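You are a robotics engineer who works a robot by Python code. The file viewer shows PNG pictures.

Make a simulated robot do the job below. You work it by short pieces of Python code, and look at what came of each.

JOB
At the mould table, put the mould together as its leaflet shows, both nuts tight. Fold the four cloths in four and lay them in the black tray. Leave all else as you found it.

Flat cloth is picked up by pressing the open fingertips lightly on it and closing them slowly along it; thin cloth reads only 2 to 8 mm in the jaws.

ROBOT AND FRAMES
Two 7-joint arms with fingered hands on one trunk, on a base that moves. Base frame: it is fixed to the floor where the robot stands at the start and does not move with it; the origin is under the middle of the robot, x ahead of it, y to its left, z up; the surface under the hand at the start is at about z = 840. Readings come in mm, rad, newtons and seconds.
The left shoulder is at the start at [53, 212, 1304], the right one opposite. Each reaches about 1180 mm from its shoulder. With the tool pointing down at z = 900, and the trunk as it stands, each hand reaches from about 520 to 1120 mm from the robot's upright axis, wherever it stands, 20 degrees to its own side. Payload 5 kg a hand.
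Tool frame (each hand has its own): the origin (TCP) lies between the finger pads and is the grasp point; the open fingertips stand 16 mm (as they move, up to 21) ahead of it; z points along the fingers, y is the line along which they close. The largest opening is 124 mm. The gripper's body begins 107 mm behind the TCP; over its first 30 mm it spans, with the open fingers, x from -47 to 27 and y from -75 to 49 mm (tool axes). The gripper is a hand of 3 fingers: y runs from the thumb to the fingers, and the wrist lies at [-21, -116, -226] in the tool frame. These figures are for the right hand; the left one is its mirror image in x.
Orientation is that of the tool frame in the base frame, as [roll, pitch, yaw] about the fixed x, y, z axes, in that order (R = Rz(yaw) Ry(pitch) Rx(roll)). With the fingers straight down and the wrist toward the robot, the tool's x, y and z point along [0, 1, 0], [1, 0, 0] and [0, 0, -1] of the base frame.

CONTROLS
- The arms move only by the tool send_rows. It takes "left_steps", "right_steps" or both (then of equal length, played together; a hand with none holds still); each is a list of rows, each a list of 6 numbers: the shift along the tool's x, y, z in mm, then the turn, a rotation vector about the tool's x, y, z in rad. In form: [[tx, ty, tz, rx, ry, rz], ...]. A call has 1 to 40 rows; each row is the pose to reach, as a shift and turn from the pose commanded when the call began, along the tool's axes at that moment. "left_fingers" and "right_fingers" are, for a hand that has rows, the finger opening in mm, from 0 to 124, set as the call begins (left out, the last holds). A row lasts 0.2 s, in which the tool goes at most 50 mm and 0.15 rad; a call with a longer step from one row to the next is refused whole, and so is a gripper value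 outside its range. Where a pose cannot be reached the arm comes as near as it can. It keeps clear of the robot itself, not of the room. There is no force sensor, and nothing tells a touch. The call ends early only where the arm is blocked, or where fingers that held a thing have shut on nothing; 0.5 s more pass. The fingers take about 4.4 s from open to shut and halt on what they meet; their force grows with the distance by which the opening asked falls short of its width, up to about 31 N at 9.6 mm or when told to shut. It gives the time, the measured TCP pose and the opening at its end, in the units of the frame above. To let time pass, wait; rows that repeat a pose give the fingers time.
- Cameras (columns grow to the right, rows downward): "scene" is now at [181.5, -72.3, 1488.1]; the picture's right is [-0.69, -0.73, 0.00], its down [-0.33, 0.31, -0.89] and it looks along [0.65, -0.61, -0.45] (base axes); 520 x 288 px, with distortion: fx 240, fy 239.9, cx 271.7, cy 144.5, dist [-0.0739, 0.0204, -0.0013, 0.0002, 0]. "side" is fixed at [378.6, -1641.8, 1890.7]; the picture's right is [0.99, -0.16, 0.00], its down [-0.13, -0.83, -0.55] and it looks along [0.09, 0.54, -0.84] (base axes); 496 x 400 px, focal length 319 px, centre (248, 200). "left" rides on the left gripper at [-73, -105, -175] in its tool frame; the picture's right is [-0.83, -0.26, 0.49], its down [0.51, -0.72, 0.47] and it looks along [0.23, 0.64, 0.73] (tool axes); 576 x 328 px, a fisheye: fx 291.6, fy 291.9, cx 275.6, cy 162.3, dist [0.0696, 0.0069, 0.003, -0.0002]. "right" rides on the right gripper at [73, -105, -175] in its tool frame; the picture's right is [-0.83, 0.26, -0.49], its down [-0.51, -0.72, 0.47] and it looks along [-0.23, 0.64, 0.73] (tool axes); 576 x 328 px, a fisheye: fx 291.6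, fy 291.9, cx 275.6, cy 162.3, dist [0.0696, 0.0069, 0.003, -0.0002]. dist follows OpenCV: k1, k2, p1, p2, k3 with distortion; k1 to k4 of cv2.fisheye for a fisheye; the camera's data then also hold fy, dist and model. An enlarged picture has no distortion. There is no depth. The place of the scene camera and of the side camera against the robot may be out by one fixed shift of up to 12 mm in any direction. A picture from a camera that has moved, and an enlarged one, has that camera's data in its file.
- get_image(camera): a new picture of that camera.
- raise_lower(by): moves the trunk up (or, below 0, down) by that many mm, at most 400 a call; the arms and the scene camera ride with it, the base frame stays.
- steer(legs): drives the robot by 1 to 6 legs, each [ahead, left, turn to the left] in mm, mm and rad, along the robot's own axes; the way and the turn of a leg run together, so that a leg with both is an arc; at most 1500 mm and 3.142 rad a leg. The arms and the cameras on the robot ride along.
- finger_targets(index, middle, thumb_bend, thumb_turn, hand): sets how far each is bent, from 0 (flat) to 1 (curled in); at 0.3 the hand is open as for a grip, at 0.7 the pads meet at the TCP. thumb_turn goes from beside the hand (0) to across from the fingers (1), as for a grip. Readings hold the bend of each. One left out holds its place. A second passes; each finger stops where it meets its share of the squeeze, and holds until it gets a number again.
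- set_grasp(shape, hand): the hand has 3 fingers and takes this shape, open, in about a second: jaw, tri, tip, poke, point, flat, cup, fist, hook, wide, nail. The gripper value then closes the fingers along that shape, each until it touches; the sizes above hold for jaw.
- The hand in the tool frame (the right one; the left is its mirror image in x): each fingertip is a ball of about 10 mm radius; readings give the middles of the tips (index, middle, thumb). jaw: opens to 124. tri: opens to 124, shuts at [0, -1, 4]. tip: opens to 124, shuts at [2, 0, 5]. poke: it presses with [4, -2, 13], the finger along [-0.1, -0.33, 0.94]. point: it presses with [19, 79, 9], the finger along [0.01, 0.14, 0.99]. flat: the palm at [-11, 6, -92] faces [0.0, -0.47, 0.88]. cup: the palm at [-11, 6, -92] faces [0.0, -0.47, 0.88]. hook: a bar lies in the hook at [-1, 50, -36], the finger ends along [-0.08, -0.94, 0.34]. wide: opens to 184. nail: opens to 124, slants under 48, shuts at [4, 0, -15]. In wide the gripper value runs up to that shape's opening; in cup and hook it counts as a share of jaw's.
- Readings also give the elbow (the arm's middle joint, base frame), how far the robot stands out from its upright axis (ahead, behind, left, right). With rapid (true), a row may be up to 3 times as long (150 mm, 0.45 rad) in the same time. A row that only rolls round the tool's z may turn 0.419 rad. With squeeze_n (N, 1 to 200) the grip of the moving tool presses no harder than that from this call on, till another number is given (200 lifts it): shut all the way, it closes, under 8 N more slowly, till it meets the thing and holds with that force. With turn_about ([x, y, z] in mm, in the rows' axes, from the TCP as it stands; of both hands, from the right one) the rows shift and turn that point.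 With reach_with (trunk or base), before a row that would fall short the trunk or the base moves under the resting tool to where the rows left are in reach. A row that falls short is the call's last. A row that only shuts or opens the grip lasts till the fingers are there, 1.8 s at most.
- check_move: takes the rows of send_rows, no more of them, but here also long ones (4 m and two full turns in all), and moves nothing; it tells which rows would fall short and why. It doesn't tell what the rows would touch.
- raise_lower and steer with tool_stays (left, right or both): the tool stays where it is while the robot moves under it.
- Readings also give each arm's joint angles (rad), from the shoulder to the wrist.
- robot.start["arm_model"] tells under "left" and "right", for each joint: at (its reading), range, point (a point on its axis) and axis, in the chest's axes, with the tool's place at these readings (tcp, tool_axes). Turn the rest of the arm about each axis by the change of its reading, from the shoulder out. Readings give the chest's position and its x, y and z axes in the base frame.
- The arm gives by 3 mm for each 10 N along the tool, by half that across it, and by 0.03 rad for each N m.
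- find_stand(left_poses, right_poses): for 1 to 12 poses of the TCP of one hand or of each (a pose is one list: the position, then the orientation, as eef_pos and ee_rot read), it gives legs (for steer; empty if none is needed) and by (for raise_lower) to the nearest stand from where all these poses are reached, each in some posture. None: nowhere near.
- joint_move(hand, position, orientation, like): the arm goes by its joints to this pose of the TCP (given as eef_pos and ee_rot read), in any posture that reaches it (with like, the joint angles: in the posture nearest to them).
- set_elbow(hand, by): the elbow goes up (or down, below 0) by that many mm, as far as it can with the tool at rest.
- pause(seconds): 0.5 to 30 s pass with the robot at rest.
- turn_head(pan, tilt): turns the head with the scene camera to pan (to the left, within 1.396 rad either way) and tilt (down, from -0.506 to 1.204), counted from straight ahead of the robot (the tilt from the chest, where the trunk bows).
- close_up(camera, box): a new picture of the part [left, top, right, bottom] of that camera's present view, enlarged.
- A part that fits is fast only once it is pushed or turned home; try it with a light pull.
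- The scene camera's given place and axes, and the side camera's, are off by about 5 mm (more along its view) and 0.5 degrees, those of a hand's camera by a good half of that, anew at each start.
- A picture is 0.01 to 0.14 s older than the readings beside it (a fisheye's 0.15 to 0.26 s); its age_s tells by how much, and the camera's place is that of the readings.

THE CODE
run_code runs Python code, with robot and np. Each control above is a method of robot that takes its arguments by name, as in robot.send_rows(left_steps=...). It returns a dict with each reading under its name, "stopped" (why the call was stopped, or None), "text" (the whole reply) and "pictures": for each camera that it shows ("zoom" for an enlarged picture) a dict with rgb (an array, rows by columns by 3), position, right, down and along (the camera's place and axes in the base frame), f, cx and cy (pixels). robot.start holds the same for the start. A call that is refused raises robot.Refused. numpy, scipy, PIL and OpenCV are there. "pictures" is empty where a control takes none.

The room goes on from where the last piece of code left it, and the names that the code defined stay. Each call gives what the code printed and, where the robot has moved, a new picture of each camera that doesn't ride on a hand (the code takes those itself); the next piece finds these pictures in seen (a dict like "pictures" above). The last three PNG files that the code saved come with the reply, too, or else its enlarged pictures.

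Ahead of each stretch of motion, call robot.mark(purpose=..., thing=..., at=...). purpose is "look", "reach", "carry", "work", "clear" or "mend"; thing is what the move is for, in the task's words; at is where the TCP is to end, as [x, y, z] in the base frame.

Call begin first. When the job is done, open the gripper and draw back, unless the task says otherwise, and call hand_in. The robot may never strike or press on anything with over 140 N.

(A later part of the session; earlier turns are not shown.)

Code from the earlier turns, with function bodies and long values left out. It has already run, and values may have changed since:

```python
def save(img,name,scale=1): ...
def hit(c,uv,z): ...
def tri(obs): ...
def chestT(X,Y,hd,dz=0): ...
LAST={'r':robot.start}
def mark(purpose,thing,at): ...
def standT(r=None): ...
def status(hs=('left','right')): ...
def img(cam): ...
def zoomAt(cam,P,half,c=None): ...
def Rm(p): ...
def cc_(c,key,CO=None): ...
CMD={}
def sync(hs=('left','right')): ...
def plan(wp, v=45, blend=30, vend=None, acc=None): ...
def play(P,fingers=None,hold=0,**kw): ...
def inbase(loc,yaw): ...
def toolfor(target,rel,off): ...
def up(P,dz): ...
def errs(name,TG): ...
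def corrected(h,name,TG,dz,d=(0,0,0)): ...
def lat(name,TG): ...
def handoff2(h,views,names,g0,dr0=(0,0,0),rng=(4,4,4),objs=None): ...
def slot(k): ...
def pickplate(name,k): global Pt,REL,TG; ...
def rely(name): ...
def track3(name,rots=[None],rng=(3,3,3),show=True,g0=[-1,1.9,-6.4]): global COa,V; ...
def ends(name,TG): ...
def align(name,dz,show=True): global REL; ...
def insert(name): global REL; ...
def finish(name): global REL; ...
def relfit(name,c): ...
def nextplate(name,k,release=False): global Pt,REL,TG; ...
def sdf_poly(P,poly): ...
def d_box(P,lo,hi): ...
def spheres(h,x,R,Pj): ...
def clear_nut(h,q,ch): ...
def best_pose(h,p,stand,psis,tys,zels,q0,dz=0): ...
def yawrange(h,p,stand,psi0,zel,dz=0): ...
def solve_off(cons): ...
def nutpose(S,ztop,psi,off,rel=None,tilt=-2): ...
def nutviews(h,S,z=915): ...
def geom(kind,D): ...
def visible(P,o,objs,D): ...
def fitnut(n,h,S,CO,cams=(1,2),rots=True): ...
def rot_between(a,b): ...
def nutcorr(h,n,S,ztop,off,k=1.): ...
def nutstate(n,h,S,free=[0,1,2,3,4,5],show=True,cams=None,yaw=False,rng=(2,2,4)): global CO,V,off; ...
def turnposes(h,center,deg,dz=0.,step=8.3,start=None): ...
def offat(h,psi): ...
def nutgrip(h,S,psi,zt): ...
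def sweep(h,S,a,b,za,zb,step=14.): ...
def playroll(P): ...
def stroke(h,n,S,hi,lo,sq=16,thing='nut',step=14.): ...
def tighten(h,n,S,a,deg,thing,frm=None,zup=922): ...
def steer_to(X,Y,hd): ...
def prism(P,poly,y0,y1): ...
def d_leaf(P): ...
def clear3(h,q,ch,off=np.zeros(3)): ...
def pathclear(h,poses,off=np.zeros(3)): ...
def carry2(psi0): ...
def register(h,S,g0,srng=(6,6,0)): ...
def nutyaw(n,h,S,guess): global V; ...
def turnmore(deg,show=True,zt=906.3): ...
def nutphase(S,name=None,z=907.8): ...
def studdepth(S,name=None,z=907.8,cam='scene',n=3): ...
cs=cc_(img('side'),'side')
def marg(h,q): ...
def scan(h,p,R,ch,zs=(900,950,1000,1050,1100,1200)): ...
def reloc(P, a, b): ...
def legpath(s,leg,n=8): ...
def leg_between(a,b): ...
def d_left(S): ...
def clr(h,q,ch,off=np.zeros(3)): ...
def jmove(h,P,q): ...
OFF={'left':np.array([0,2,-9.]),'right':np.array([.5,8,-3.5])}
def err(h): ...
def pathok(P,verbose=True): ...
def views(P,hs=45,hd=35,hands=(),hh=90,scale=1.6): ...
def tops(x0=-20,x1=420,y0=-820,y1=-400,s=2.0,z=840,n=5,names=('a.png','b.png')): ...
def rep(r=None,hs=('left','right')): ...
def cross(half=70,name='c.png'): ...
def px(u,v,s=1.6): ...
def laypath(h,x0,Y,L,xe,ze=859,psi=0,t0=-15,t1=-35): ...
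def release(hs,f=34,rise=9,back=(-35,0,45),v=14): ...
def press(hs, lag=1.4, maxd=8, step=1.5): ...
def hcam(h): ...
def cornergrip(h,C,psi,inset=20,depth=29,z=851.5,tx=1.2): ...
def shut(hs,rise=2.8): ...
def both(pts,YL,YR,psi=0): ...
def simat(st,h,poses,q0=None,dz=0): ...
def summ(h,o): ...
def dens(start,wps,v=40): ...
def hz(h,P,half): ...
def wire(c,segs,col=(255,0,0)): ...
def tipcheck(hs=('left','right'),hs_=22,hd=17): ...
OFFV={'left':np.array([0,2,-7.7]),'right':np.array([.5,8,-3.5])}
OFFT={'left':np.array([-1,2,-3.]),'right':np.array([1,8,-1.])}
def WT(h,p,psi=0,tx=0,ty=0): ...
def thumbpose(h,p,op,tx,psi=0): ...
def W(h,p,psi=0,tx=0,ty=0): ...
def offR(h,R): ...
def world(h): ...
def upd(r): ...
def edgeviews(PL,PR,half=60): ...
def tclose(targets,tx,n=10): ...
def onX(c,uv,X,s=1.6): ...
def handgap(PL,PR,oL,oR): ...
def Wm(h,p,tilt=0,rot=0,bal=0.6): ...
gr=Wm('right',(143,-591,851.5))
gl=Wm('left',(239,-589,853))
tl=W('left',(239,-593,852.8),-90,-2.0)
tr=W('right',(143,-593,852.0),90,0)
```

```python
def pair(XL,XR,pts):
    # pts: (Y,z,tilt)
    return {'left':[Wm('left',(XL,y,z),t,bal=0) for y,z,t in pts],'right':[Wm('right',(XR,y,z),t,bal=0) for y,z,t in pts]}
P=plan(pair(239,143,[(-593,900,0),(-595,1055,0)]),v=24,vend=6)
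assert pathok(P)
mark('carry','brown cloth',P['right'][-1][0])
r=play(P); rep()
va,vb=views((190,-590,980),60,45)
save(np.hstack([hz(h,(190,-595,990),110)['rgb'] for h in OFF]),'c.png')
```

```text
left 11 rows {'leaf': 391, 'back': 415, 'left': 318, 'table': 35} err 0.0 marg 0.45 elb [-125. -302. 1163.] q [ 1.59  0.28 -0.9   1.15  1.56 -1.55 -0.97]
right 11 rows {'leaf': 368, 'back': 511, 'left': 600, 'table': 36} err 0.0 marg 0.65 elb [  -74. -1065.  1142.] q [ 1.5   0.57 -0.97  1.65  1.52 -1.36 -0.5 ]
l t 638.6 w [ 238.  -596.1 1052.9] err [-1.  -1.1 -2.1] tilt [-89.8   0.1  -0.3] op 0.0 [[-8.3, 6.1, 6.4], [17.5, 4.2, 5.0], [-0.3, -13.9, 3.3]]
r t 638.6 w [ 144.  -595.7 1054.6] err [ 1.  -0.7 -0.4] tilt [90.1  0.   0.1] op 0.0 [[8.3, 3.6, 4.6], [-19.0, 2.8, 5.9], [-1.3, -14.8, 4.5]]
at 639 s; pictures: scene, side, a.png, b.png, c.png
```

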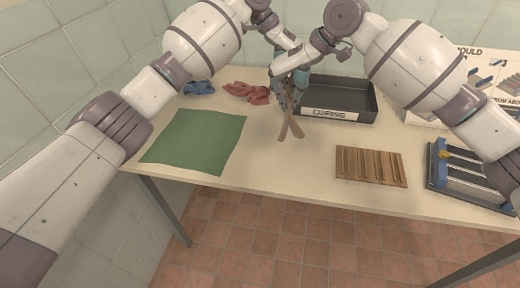

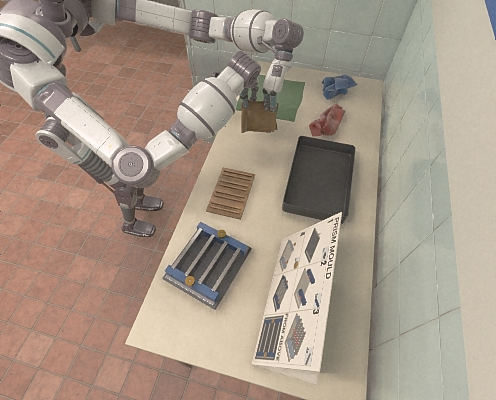

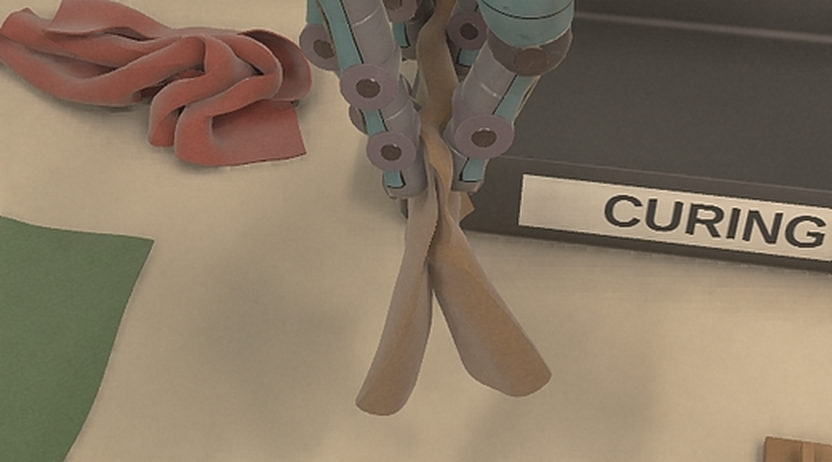

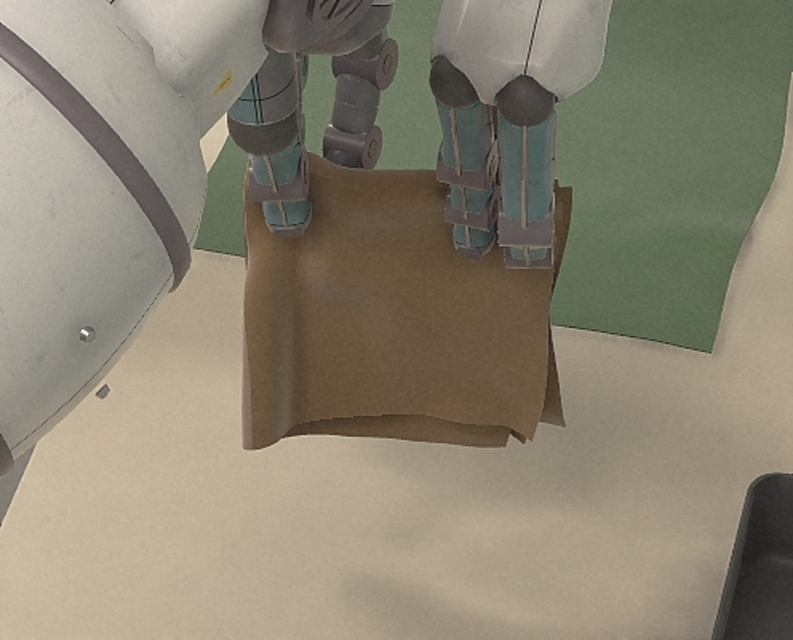

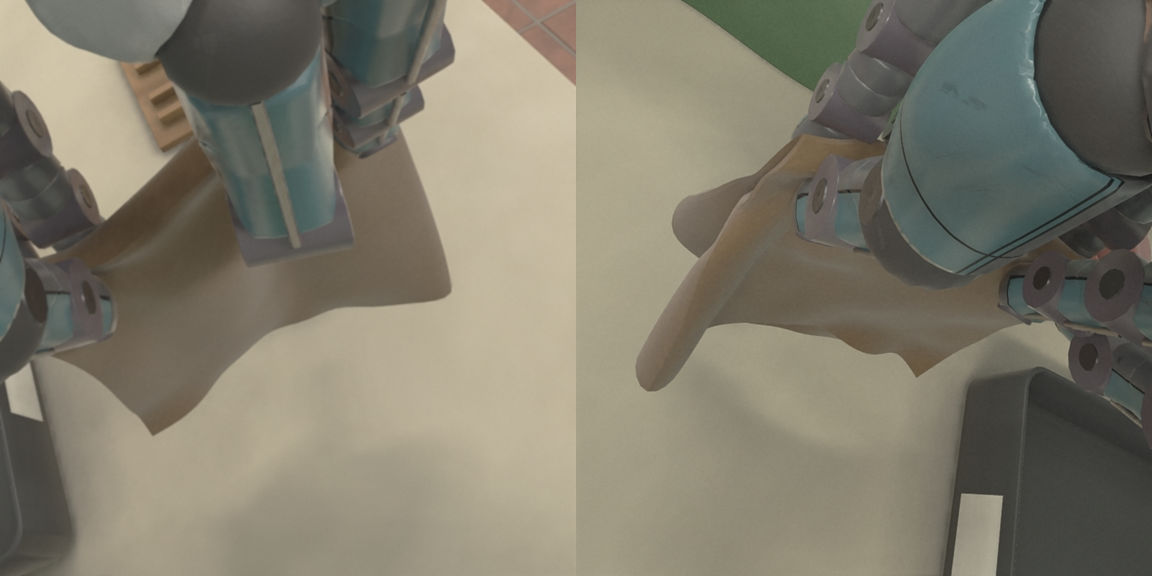

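```python
STF=(-350,-760,0)
now=standT(); leg=leg_between(now,STF)
for s in legpath(now,leg,3):
    ch=chestT(*s); print(np.round(s),[clr(h,np.array(LAST['r'][h+'_joint angles']),ch,OFF[h]) for h in OFF])
wp=pair(528,432,[(-845,1040,0),(-850,962,-4),(-815,945,-12),(-765,905,-24),(-722,868,-32)])
for h in OFF: summ(h,simat(STF,h,dens(reloc(CMD[h],now,STF),wp[h])))
```

```text
[-498. -711.    5.] [{'leaf': 341, 'back': 326, 'left': 365, 'table': 232}, {'leaf': 348, 'back': 431, 'left': 661, 'table': 233}]
[-423. -734.    3.] [{'leaf': 258, 'back': 245, 'left': 410, 'table': 232}, {'leaf': 280, 'back': 361, 'left': 718, 'table': 233}]
[-350. -760.    0.] [{'leaf': 176, 'back': 167, 'left': 459, 'table': 232}, {'leaf': 211, 'back': 293, 'left': 778, 'table': 233}]
  left err 0.0 marg 0.47 joint 6 row 0 / 11 {'leaf': 108, 'back': 125, 'left': 463, 'table': 14} elb [ 114. -461. 1066.] q [ 1.34  0.23 -0.61  0.64  1.83 -1.4  -1.59]
  right err 0.0 marg 0.51 joint 6 row 10 / 11 {'leaf': 95, 'back': 222, 'left': 694, 'table': 16} elb [  153. -1034.  1139.] q [ 1.56  0.2  -1.32  1.15  1.22 -1.5  -0.67]
at 639 s; pictures: none, as the robot has not moved
```

```python
import time
status(); rep()
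save(img('scene')['rgb'],'a.png',2); save(img('side')['rgb'],'b.png',2)
STF=(-350,-760,0)
leg=steer_to(*STF); print(leg)
```

```text
t 638.6 stand [-573.09 -691.2     7.96] chest [-539.72 -683.53 1309.8 ]
left [ 238.03 -598.12 1060.6 ] [-89.83   0.09  -0.29] open 0.0 jaw q [ 1.58  0.28 -0.9   1.15  1.55 -1.56 -0.97] elb [-125. -304. 1160.]
right [ 143.47 -603.65 1058.1 ] [90.13  0.03  0.11] open 0.0 jaw q [ 1.5   0.57 -0.98  1.64  1.52 -1.36 -0.51] elb [  -73. -1065.  1143.]
l t 638.6 w [ 238.  -596.1 1052.9] err [-1.  -1.1 -2.1] tilt [-89.8   0.1  -0.3] op 0.0 [[-8.3, 6.1, 6.4], [17.5, 4.2, 5.0], [-0.3, -13.9, 3.3]]
r t 638.6 w [ 144.  -595.7 1054.6] err [ 1.  -0.7 -0.4] tilt [90.1  0.   0.1] op 0.0 [[8.3, 3.6, 4.6], [-19.0, 2.8, 5.9], [-1.3, -14.8, 4.5]]
[217.95602568921578, -84.18760497531171, -0.13892621802983562]
at 639 s; pictures: a.png, b.png
```

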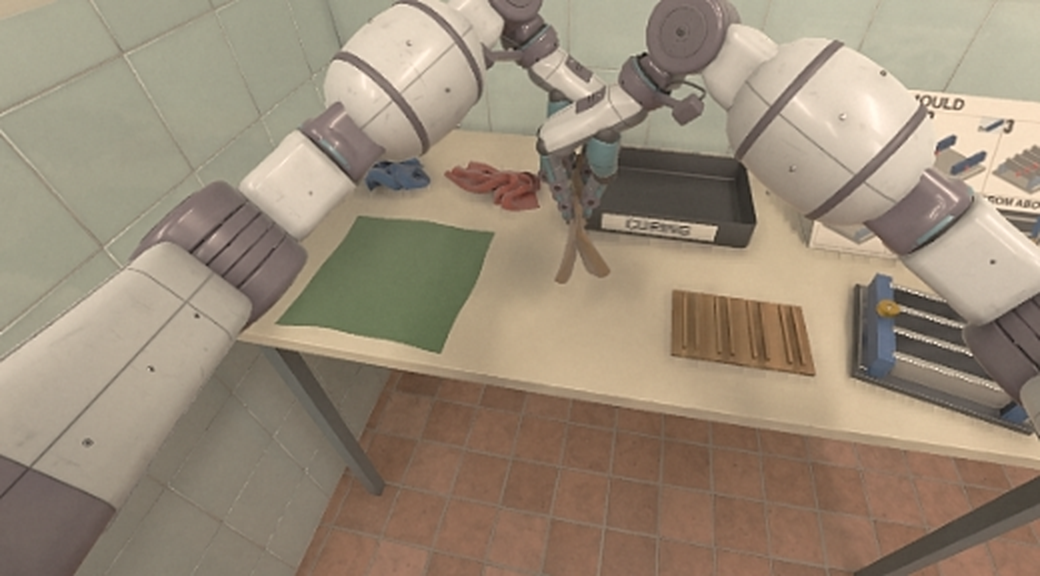

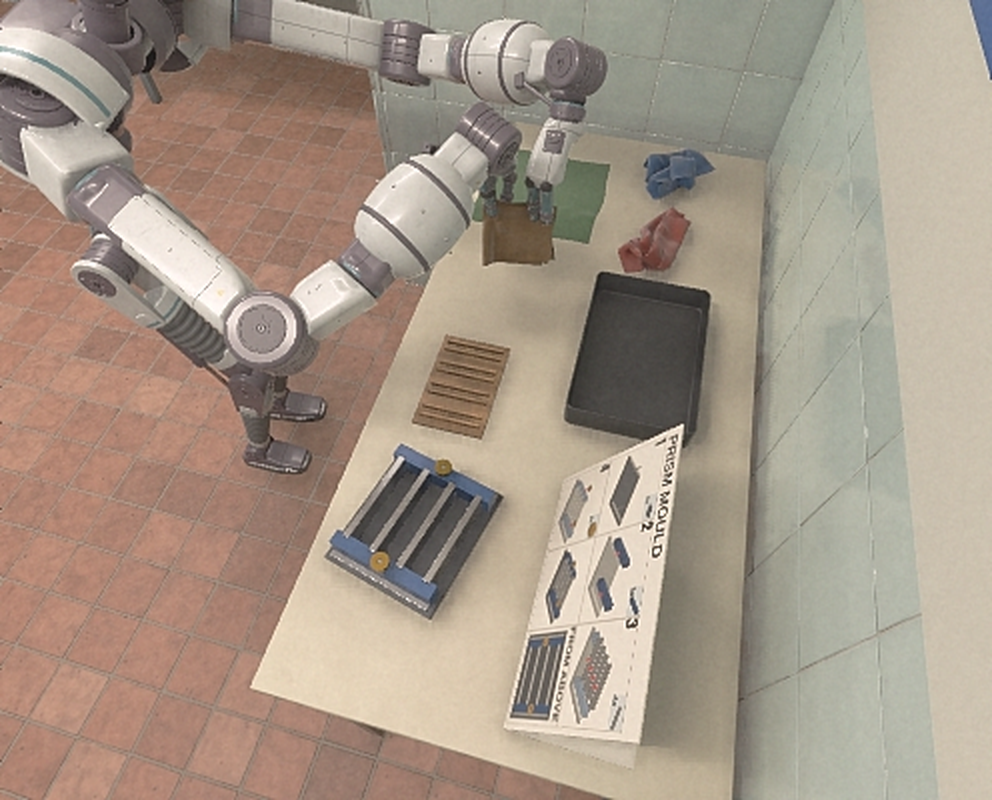

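```python
mark('carry','brown cloth to the black tray',(528,-845,1040))
r=upd(robot.steer(legs=[steer_to(*STF)])); sync(); print(r['stopped']); status(); rep()
wp=pair(528,432,[(-845,1040,0),(-850,962,-4),(-815,945,-12),(-765,905,-24),(-722,868,-32)])
P=plan(wp,v=40); print(pathok(P))
```

```text
None
t 641.8 stand [-349.69 -759.12   -0.18] chest [-314.75 -758.41 1309.9 ]
left [ 467.08 -781.47 1061.9 ] [-97.85   0.09  -0.23] open 0.0 jaw q [ 1.58  0.28 -0.9   1.15  1.55 -1.56 -0.97] elb [ 149. -440. 1160.]
right [ 372.88 -773.59 1059.4 ] [82.28  0.03  0.11] open 0.0 jaw q [ 1.5   0.56 -0.97  1.65  1.52 -1.36 -0.5 ] elb [   95. -1201.  1143.]
l t 641.8 w [ 467.1 -779.5 1054.2] err [0. 0. 0.] tilt [-97.9   0.1  -0.2] op 0.0 [[-8.9, 6.0, 5.7], [17.5, 4.2, 5.0], [-0.3, -13.9, 3.3]]
r t 641.8 w [ 373.4 -765.6 1055.9] err [0. 0. 0.] tilt [82.3  0.   0.1] op 0.0 [[8.3, 3.6, 4.6], [-19.0, 2.8, 5.9], [-1.3, -14.8, 4.5]]
left 11 rows {'leaf': 109, 'back': 125, 'left': 467, 'table': 14} err 0.0 marg 0.46 elb [ 114. -464. 1069.] q [ 1.36  0.21 -0.61  0.61  1.83 -1.41 -1.6 ]
right 11 rows {'leaf': 95, 'back': 222, 'left': 694, 'table': 16} err 0.0 marg 0.5 elb [  151. -1033.  1138.] q [ 1.56  0.21 -1.32  1.15  1.22 -1.5  -0.68]
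True
at 642 s; pictures: scene, side
```

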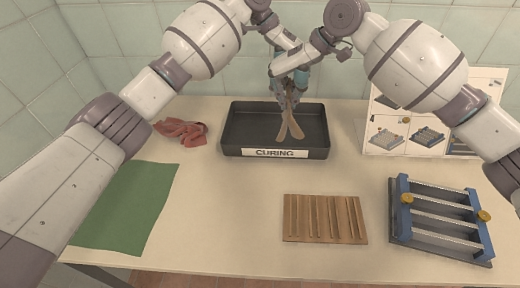

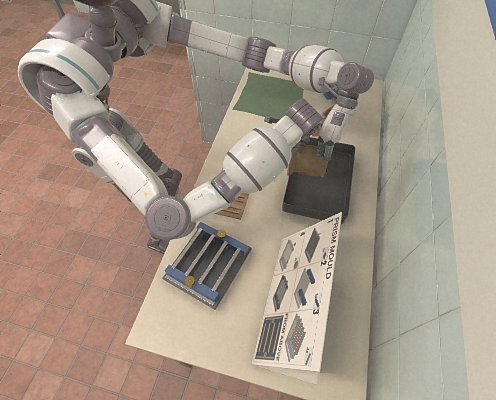

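```python
wp=pair(528,432,[(-835,1035,0),(-848,972,-3),(-830,950,-9),(-800,930,-16)])
P=plan(wp,v=32,blend=20); print(pathok(P))
mark('carry','brown cloth into the black tray',(528,-800,930))
r=play(P); rep()
va,vb=views((480,-810,880),60,45)
```

```text
left 9 rows {'leaf': 113, 'back': 125, 'left': 464, 'table': 91} err 0.0 marg 0.46 elb [ 133. -480. 1100.] q [ 1.44  0.19 -0.78  0.84  1.62 -1.32 -1.24]
right 9 rows {'leaf': 92, 'back': 222, 'left': 783, 'table': 95} err 0.0 marg 0.56 elb [  119. -1145.  1136.] q [ 1.52  0.44 -1.14  1.34  1.4  -1.45 -0.78]
True
l t 646.5 w [ 527.5 -801.3  928.5] err [-0.5 -1.3 -1.5] tilt [-89.8 -16.   -0.1] op 0.0 [[-8.9, 6.0, 5.7], [17.5, 4.2, 5.0], [-0.3, -13.9, 3.3]]
r t 646.5 w [ 433.  -800.2  930.9] err [ 1.  -0.2  0.9] tilt [89.8 15.9 -0.1] op 0.0 [[8.3, 3.6, 4.6], [-19.0, 2.8, 5.9], [-1.3, -14.8, 4.5]]
at 647 s; pictures: scene, side, a.png, b.png
```

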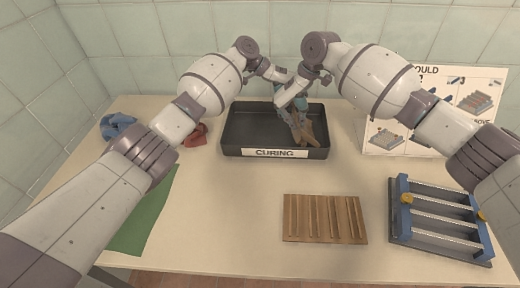

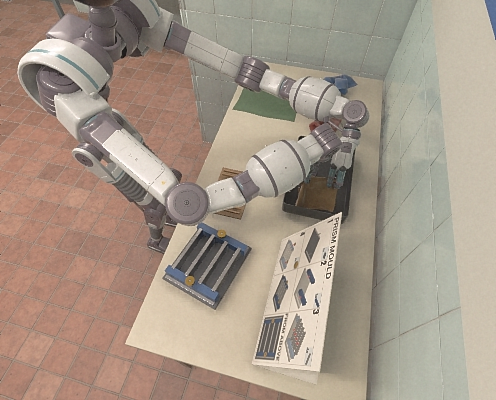

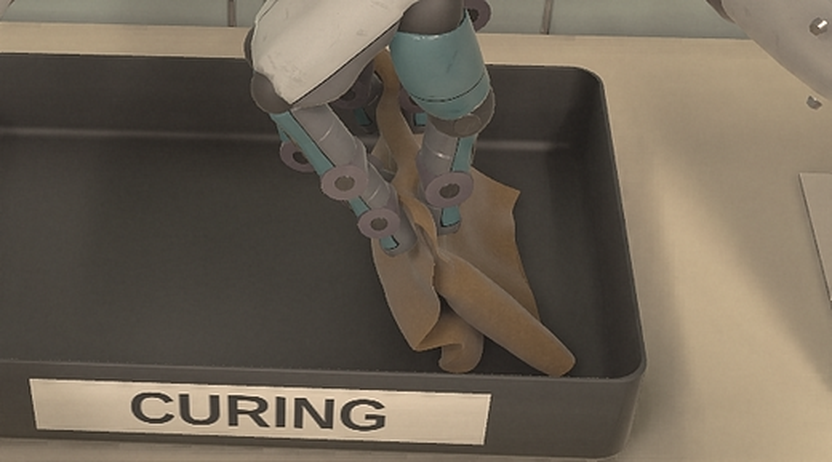

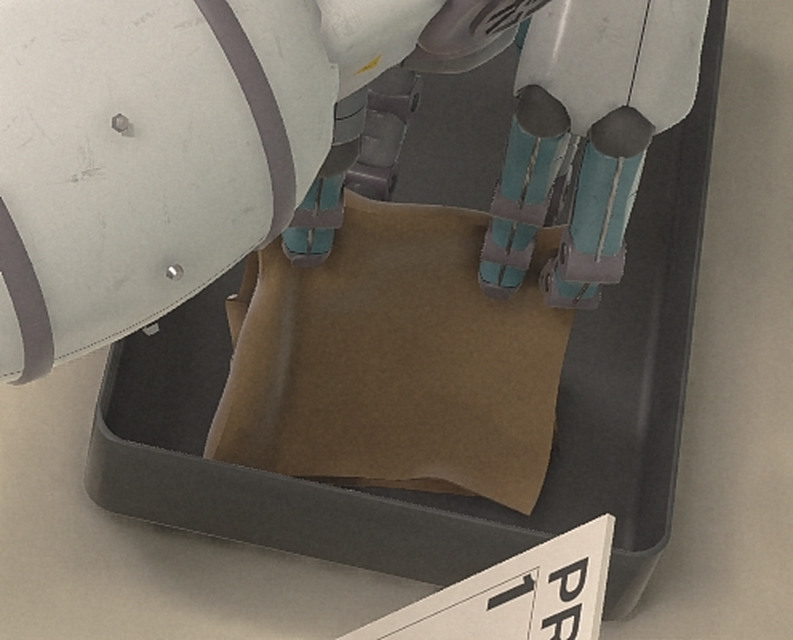

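```python
wp=pair(528,432,[(-765,905,-24),(-735,872,-32)])
P=plan(wp,v=25,blend=20); print(pathok(P))
mark('carry','brown cloth into the black tray',(528,-735,872))
r=play(P); rep()
va,vb=views((480,-800,860),60,45)
```

```text
left 6 rows {'leaf': 182, 'back': 125, 'left': 481, 'table': 20} err 0.0 marg 0.6 elb [ 114. -468. 1067.] q [ 1.35  0.21 -0.61  0.63  1.82 -1.39 -1.58]
right 6 rows {'leaf': 146, 'back': 222, 'left': 707, 'table': 20} err 0.0 marg 0.49 elb [  150. -1045.  1138.] q [ 1.56  0.23 -1.31  1.17  1.22 -1.51 -0.68]
True
l t 648.3 w [ 527.4 -736.1  870.9] err [-0.6 -1.1 -1.1] tilt [-89.7 -31.7  -0.1] op 0.0 [[-8.9, 6.0, 5.7], [17.5, 4.2, 5.0], [-1.0, -13.7, 3.6]]
r t 648.3 w [ 432.8 -735.1  873.1] err [ 0.8 -0.1  1.1] tilt [90.  31.9  0.1] op 0.0 [[8.3, 3.6, 4.6], [-19.0, 2.8, 5.9], [-1.3, -14.8, 4.5]]
at 648 s; pictures: scene, side, a.png, b.png
```

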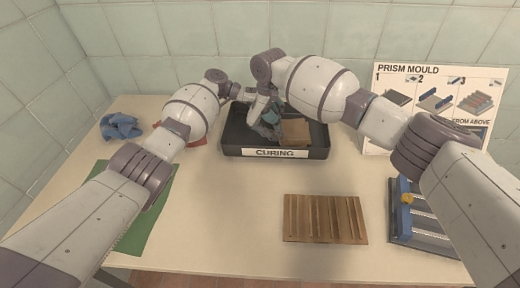

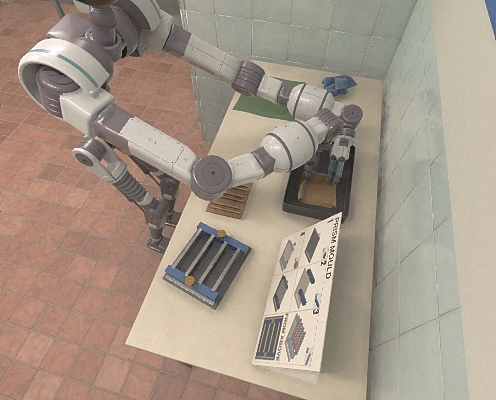

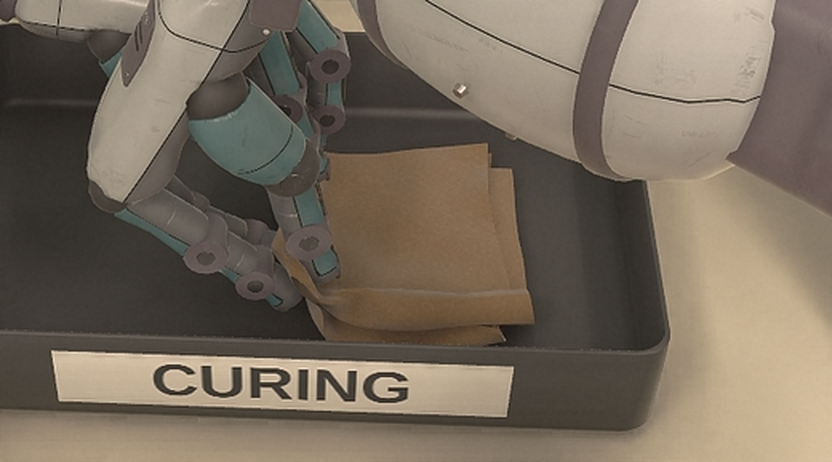

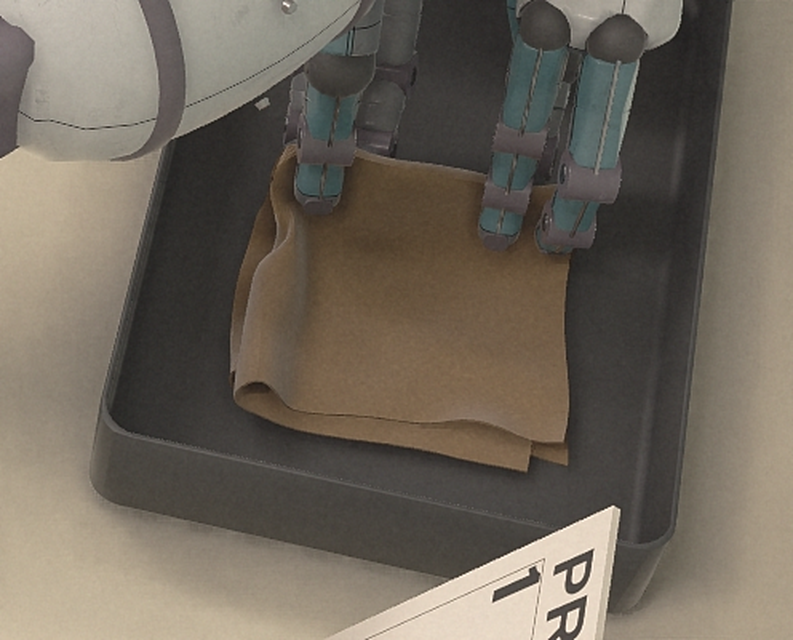

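```python
for nm,a,b in [('top far',(487,143),(566,441)),('low far',(512,168),(528,471)),('near',(532,322),(238,408))]:
    print(nm,tri([(va,px(*a,1.6)),(vb,px(*b,1.6))]) if False else None)
```

```text
top far None
low far None
near None
at 648 s; pictures: none, as the robot has not moved
```

```python
for nm,a,b in [('top far',(487,143),(566,441)),('low far',(512,168),(528,471)),('near',(532,322),(238,408))]:
    print(nm,tri([(va,px(*a,1.6)),(vb,px(*b,1.6))]), hit(va,px(*a,1.6),845).round(), hit(vb,px(*b,1.6),845).round())
cross(70)
```

```text
top far (array([ 560.13, -841.23,  854.73]), array([0.47, 0.47])) [ 571. -843.  845.] [ 562. -834.  845.]
low far (array([ 547.29, -855.52,  847.56]), array([0.01, 0.01])) [ 550. -856.  845.] [ 548. -854.  845.]
near (array([ 420.61, -859.75,  855.31]), array([1.33, 1.33])) [ 432. -861.  845.] [ 420. -854.  845.]
at 648 s; pictures: c.png
```

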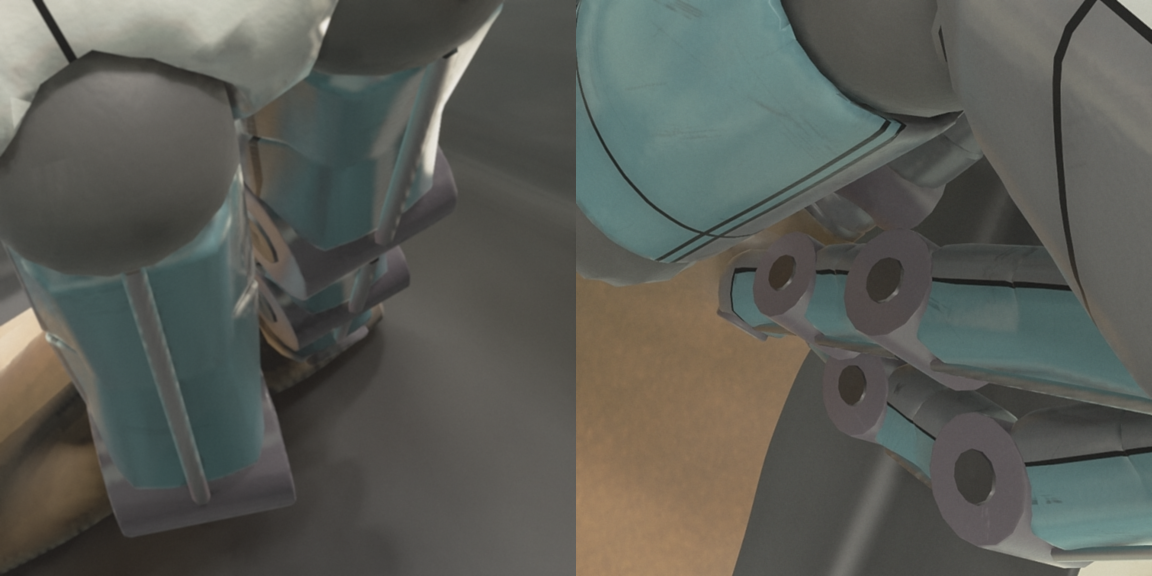

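```python
wp=pair(526,430,[(-750,868,-33),(-764,865,-34)])
P=plan(wp,v=12,blend=10); print(pathok(P))
mark('carry','brown cloth into the black tray',(526,-764,865))
r=play(P); rep()
va,vb=views((480,-800,860),60,45)
```

```text
left 5 rows {'leaf': 234, 'back': 126, 'left': 487, 'table': 12} err 0.0 marg 0.56 elb [ 114. -487. 1062.] q [ 1.34  0.16 -0.59  0.61  1.82 -1.38 -1.6 ]
right 5 rows {'leaf': 177, 'back': 222, 'left': 710, 'table': 11} err 0.0 marg 0.48 elb [  145. -1062.  1134.] q [ 1.55  0.27 -1.31  1.2   1.2  -1.53 -0.69]
True
l t 649.7 w [ 525.  -763.6  866. ] err [-1.   0.4  1.1] tilt [-90.  -33.9  -0.1] op 0.0 [[-8.9, 6.0, 5.7], [16.9, 3.0, 5.4], [-1.0, -13.7, 3.6]]
r t 649.7 w [ 430.7 -763.1  865.5] err [0.7 0.9 0.5] tilt [90.  33.7  0. ] op 0.0 [[8.3, 3.6, 4.6], [-19.0, 2.8, 5.9], [-0.4, -15.3, 4.2]]
at 650 s; pictures: scene, side, a.png, b.png
```

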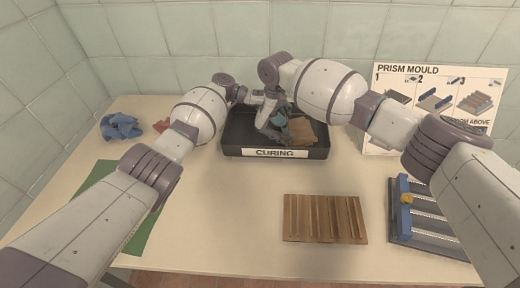

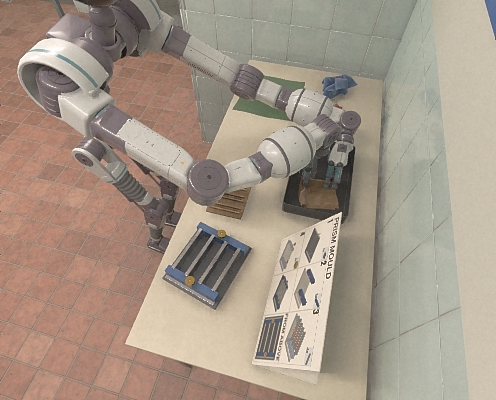

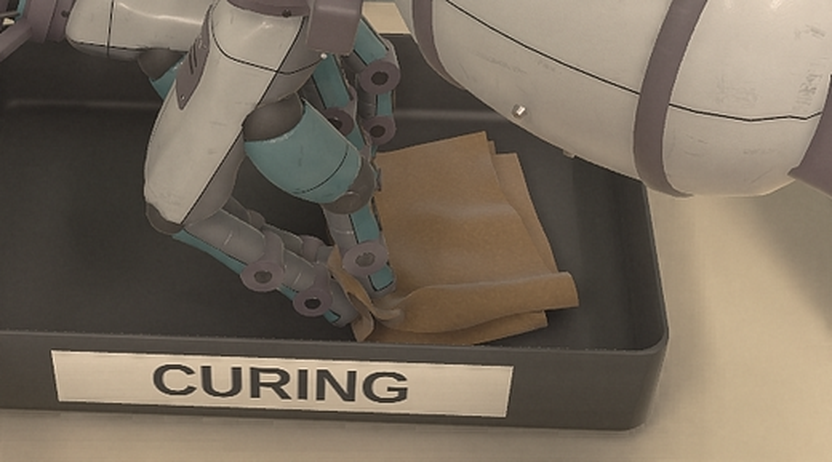

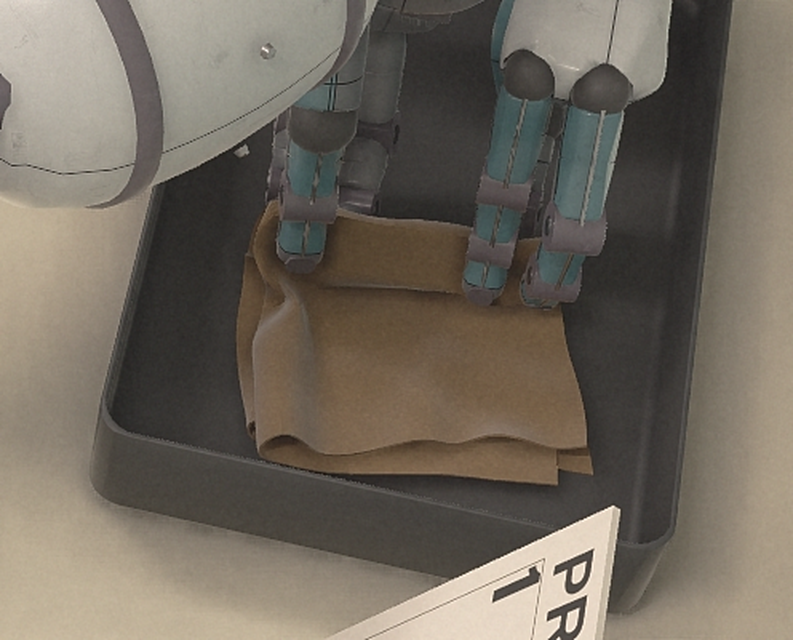

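```python
mark('carry','brown cloth laid taut in the tray',(526,-737,868))
r=play(plan(pair(526,430,[(-737,868,-36)]),v=14,blend=10)); rep()
mark('clear','brown cloth',(526,-680,935))
P=plan(pair(526,430,[(-733,874,-37),(-729,880,-38)]),v=4,blend=5)
r=play(P,{'left':34,'right':34}); rep()
va,vb=views((480,-780,860),60,45)
```

```text
l t 651.0 w [ 525.4 -738.1  868. ] err [-0.6 -1.1  0. ] tilt [-89.9 -35.8  -0.1] op 0.0 [[-8.9, 6.0, 5.7], [16.9, 3.0, 5.4], [-1.0, -13.7, 3.6]]
r t 651.0 w [ 430.8 -737.3  868.6] err [ 0.8 -0.3  0.6] tilt [90.2 35.6  0. ] op 0.0 [[8.3, 3.6, 4.6], [-19.0, 2.8, 5.9], [-0.4, -15.3, 4.2]]
l t 653.5 w [ 526.3 -729.4  881. ] err [ 0.3 -0.4  1. ] tilt [-90.1 -38.   -0. ] op 35.1 [[-8.0, 26.7, 4.7], [14.6, 25.3, 5.6], [-0.8, -27.0, 3.3]]
r t 653.5 w [ 430.7 -729.4  879.9] err [ 0.7 -0.4 -0.1] tilt [89.9 38.  -0.1] op 33.6 [[8.3, 27.0, 4.7], [-15.9, 26.9, 5.3], [-0.6, -27.7, 4.0]]
at 653 s; pictures: scene, side, a.png, b.png
```

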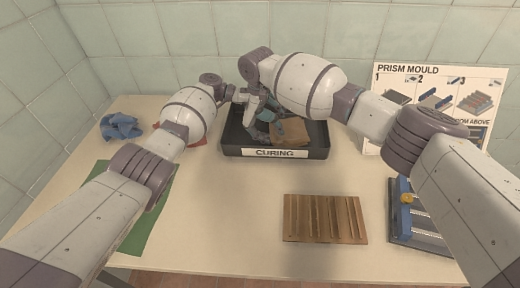

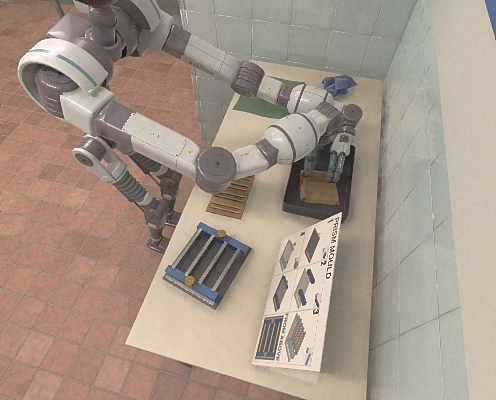

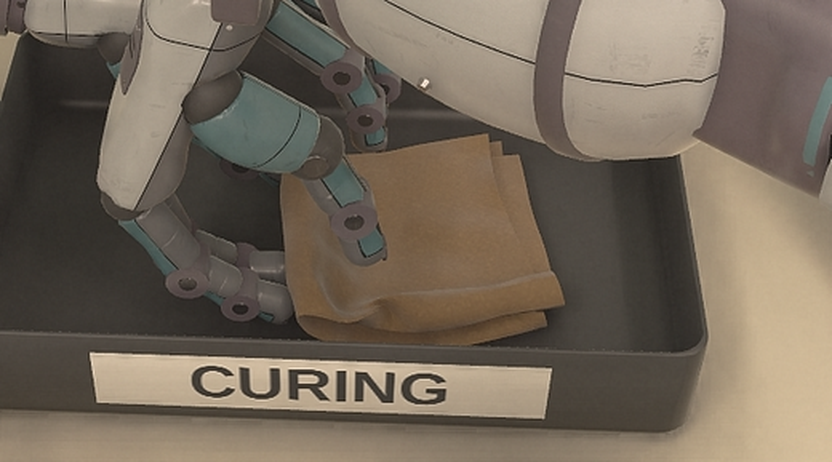

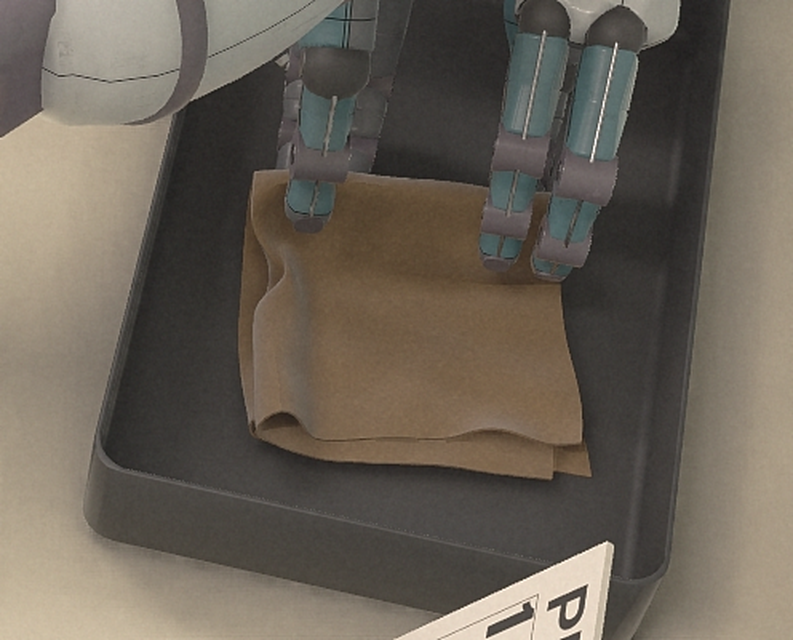

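```python
P=plan(pair(526,430,[(-695,882,-38),(-672,915,-32),(-655,975,-20)]),v=24,blend=20); print(pathok(P))
mark('clear','brown cloth',(526,-655,975))
r=play(P); rep()
va,vb=views((480,-780,860),60,45)
z=zoomAt('scene',np.array([470,-360,850.]),42,cc_(img('scene'),'scene')); save(z['rgb'],'c.png',1.6)
```

```text
left 8 rows {'leaf': 278, 'back': 128, 'left': 414, 'table': 24} err 0.0 marg 0.52 elb [ 114. -398. 1103.] q [ 1.42  0.36 -0.64  0.9   1.7  -1.48 -1.3 ]
right 8 rows {'leaf': 214, 'back': 224, 'left': 644, 'table': 22} err 0.0 marg 0.43 elb [  161. -1023.  1164.] q [ 1.61  0.18 -1.17  1.21  1.32 -1.52 -0.64]
True
l t 655.5 w [ 526.6 -654.8  975.1] err [0.6 0.2 0.1] tilt [-89.7 -19.8   0.1] op 35.0 [[-8.0, 26.7, 4.7], [14.6, 25.3, 5.6], [-0.8, -27.0, 3.3]]
r t 655.5 w [ 430.5 -655.2  974. ] err [ 0.5 -0.2 -1. ] tilt [90. 20.  0.] op 33.6 [[8.3, 27.0, 4.7], [-15.9, 26.9, 5.3], [-0.6, -27.7, 4.0]]
at 655 s; pictures: scene, side, a.png, b.png, c.png
```

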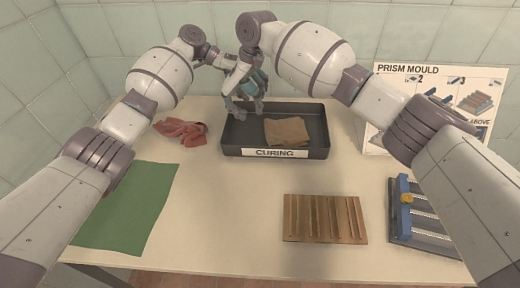

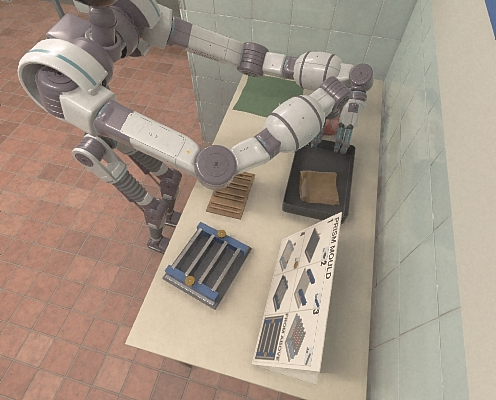

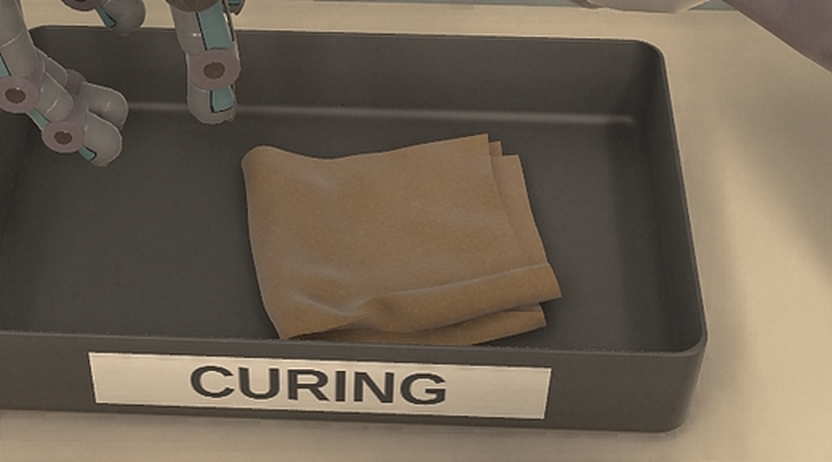

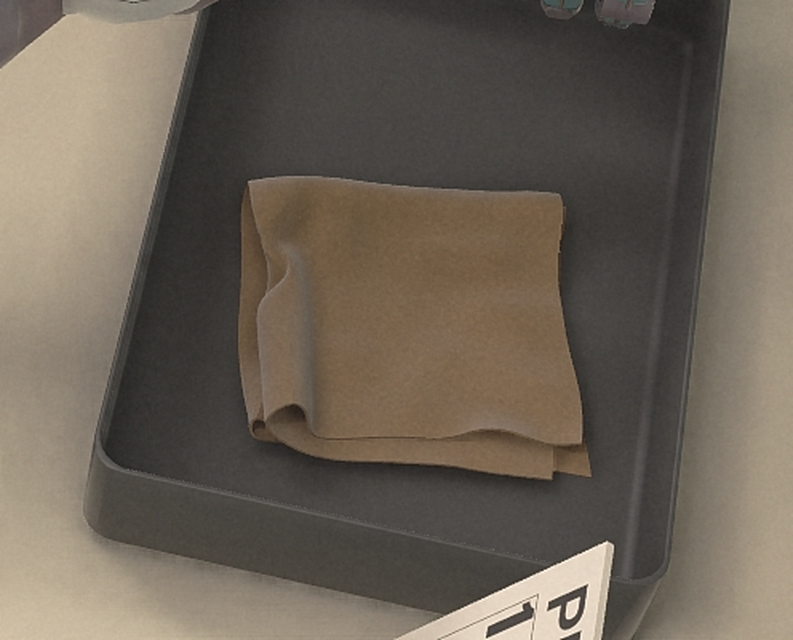

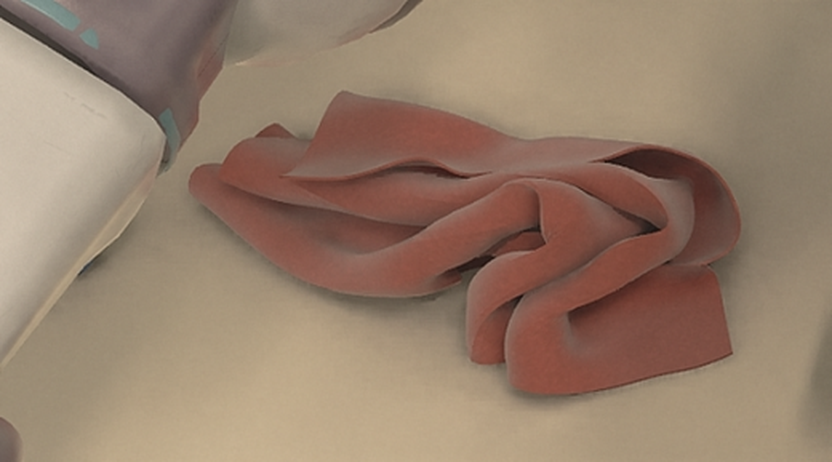

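```python
zr=z
cR=hcam('right'); save(cR['rgb'],'a.png',1.8)
b=zoomAt('side',np.array([470,-360,850.]),30,cs); save(b['rgb'],'b.png',1.6)
zz=hz('right',(470,-360,850),70); save(zz['rgb'],'c.png',1.6)
```

```text
at 655 s; pictures: a.png, b.png, c.png
```

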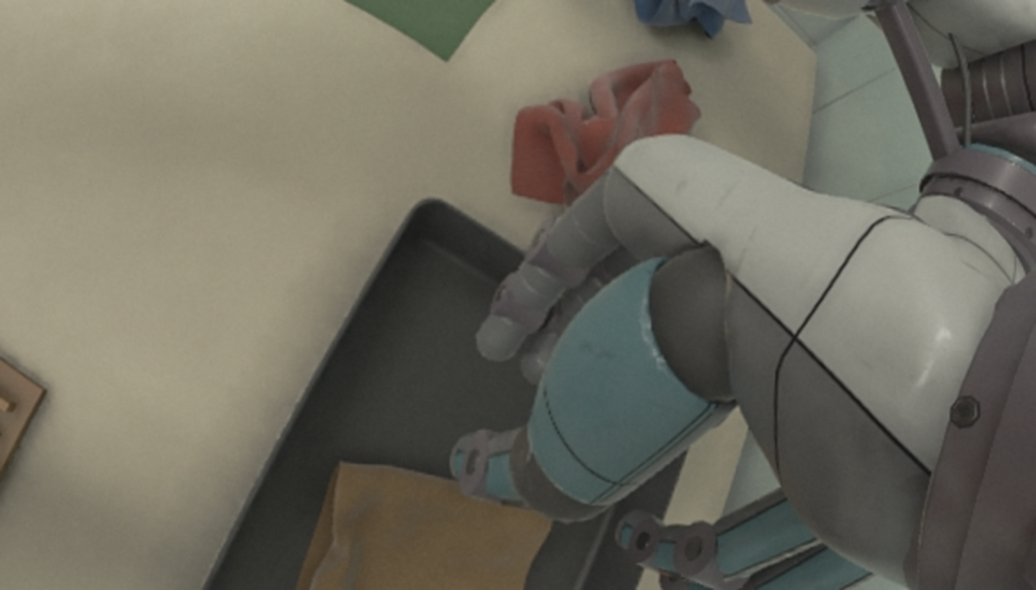

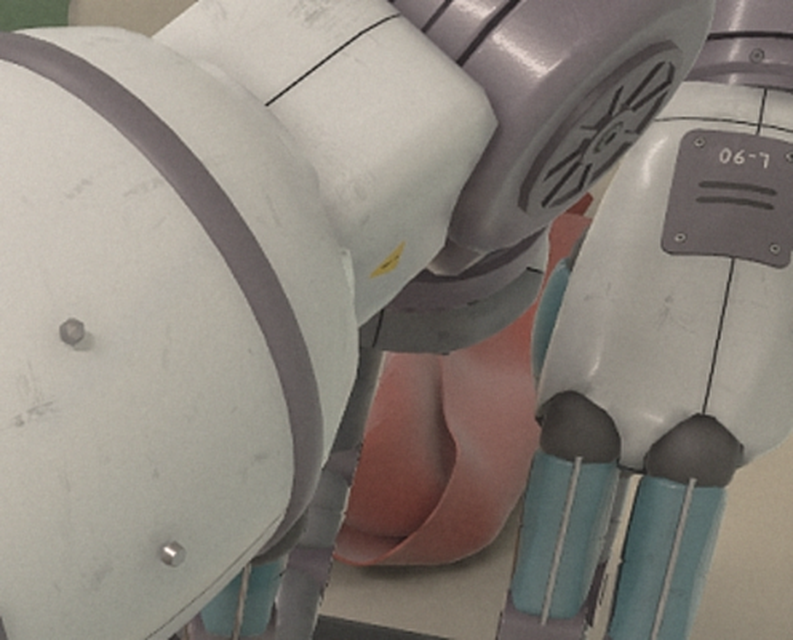

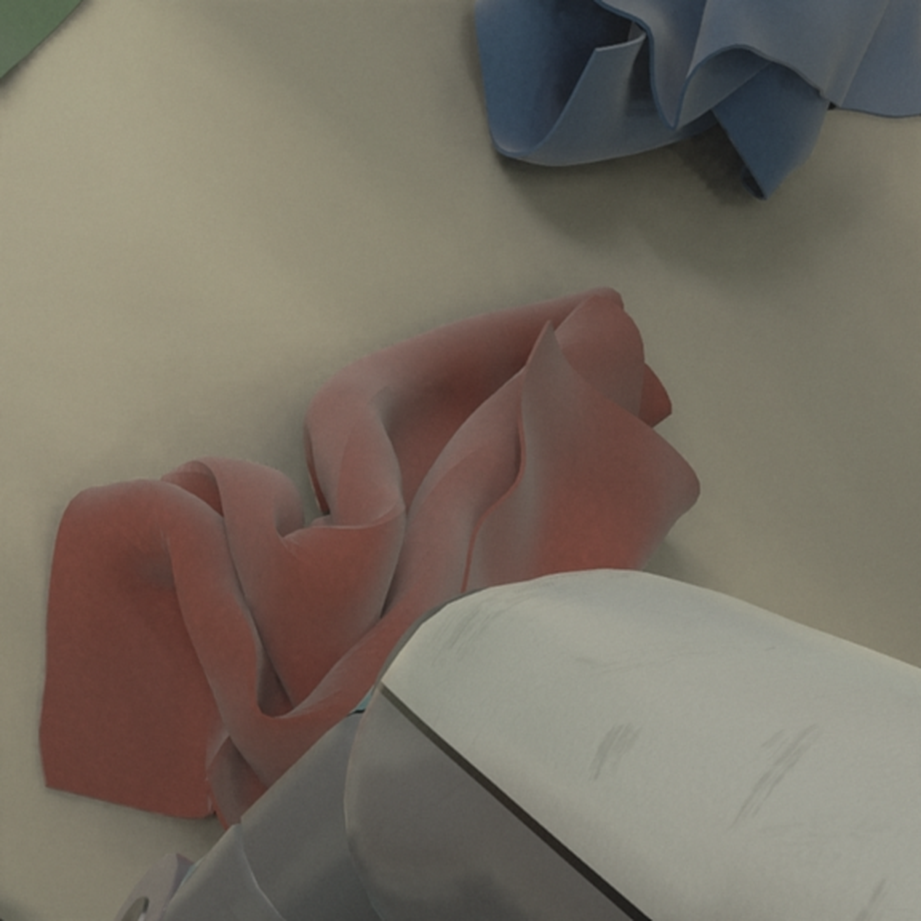

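```python
sa=cc_(zr,'scene')
for nm,a,b in [('top corner',(283,176),(549,320)),('far ridge',(343,92),(700,487)),('flat corner',(731,353),(47,786)),('hump on edge',(415,160),(520,450)),('flat fold',(712,265),(210,815)),('small',(272,124),(671,410)),('loop',(535,180),(400,510))]:
    P,e=tri([(sa,px(*a,1.6)),(zz,px(*b,1.6))]); print(nm,P.round(1),e.round(1))
print(OFFV,OFFT)
```

```text
top corner [ 473.5 -311.8  873.7] [0.4 0.4]
far ridge [ 540.2 -305.8  858.9] [0.6 0.6]
flat corner [ 419.4 -491.8  841.7] [0. 0.]
hump on edge [ 476.5 -364.4  882.1] [0.4 0.4]
flat fold [ 455.4 -478.3  850.9] [1. 1.]
small [ 528.1 -278.2  850.5] [1.2 1.2]
loop [ 447.7 -424.1  901.8] [1.7 1.7]
{'left': array([ 0. ,  2. , -7.7]), 'right': array([ 0.5,  8. , -3.5])} {'left': array([-1.,  2., -3.]), 'right': array([ 1.,  8., -1.])}
at 655 s; pictures: none, as the robot has not moved
```

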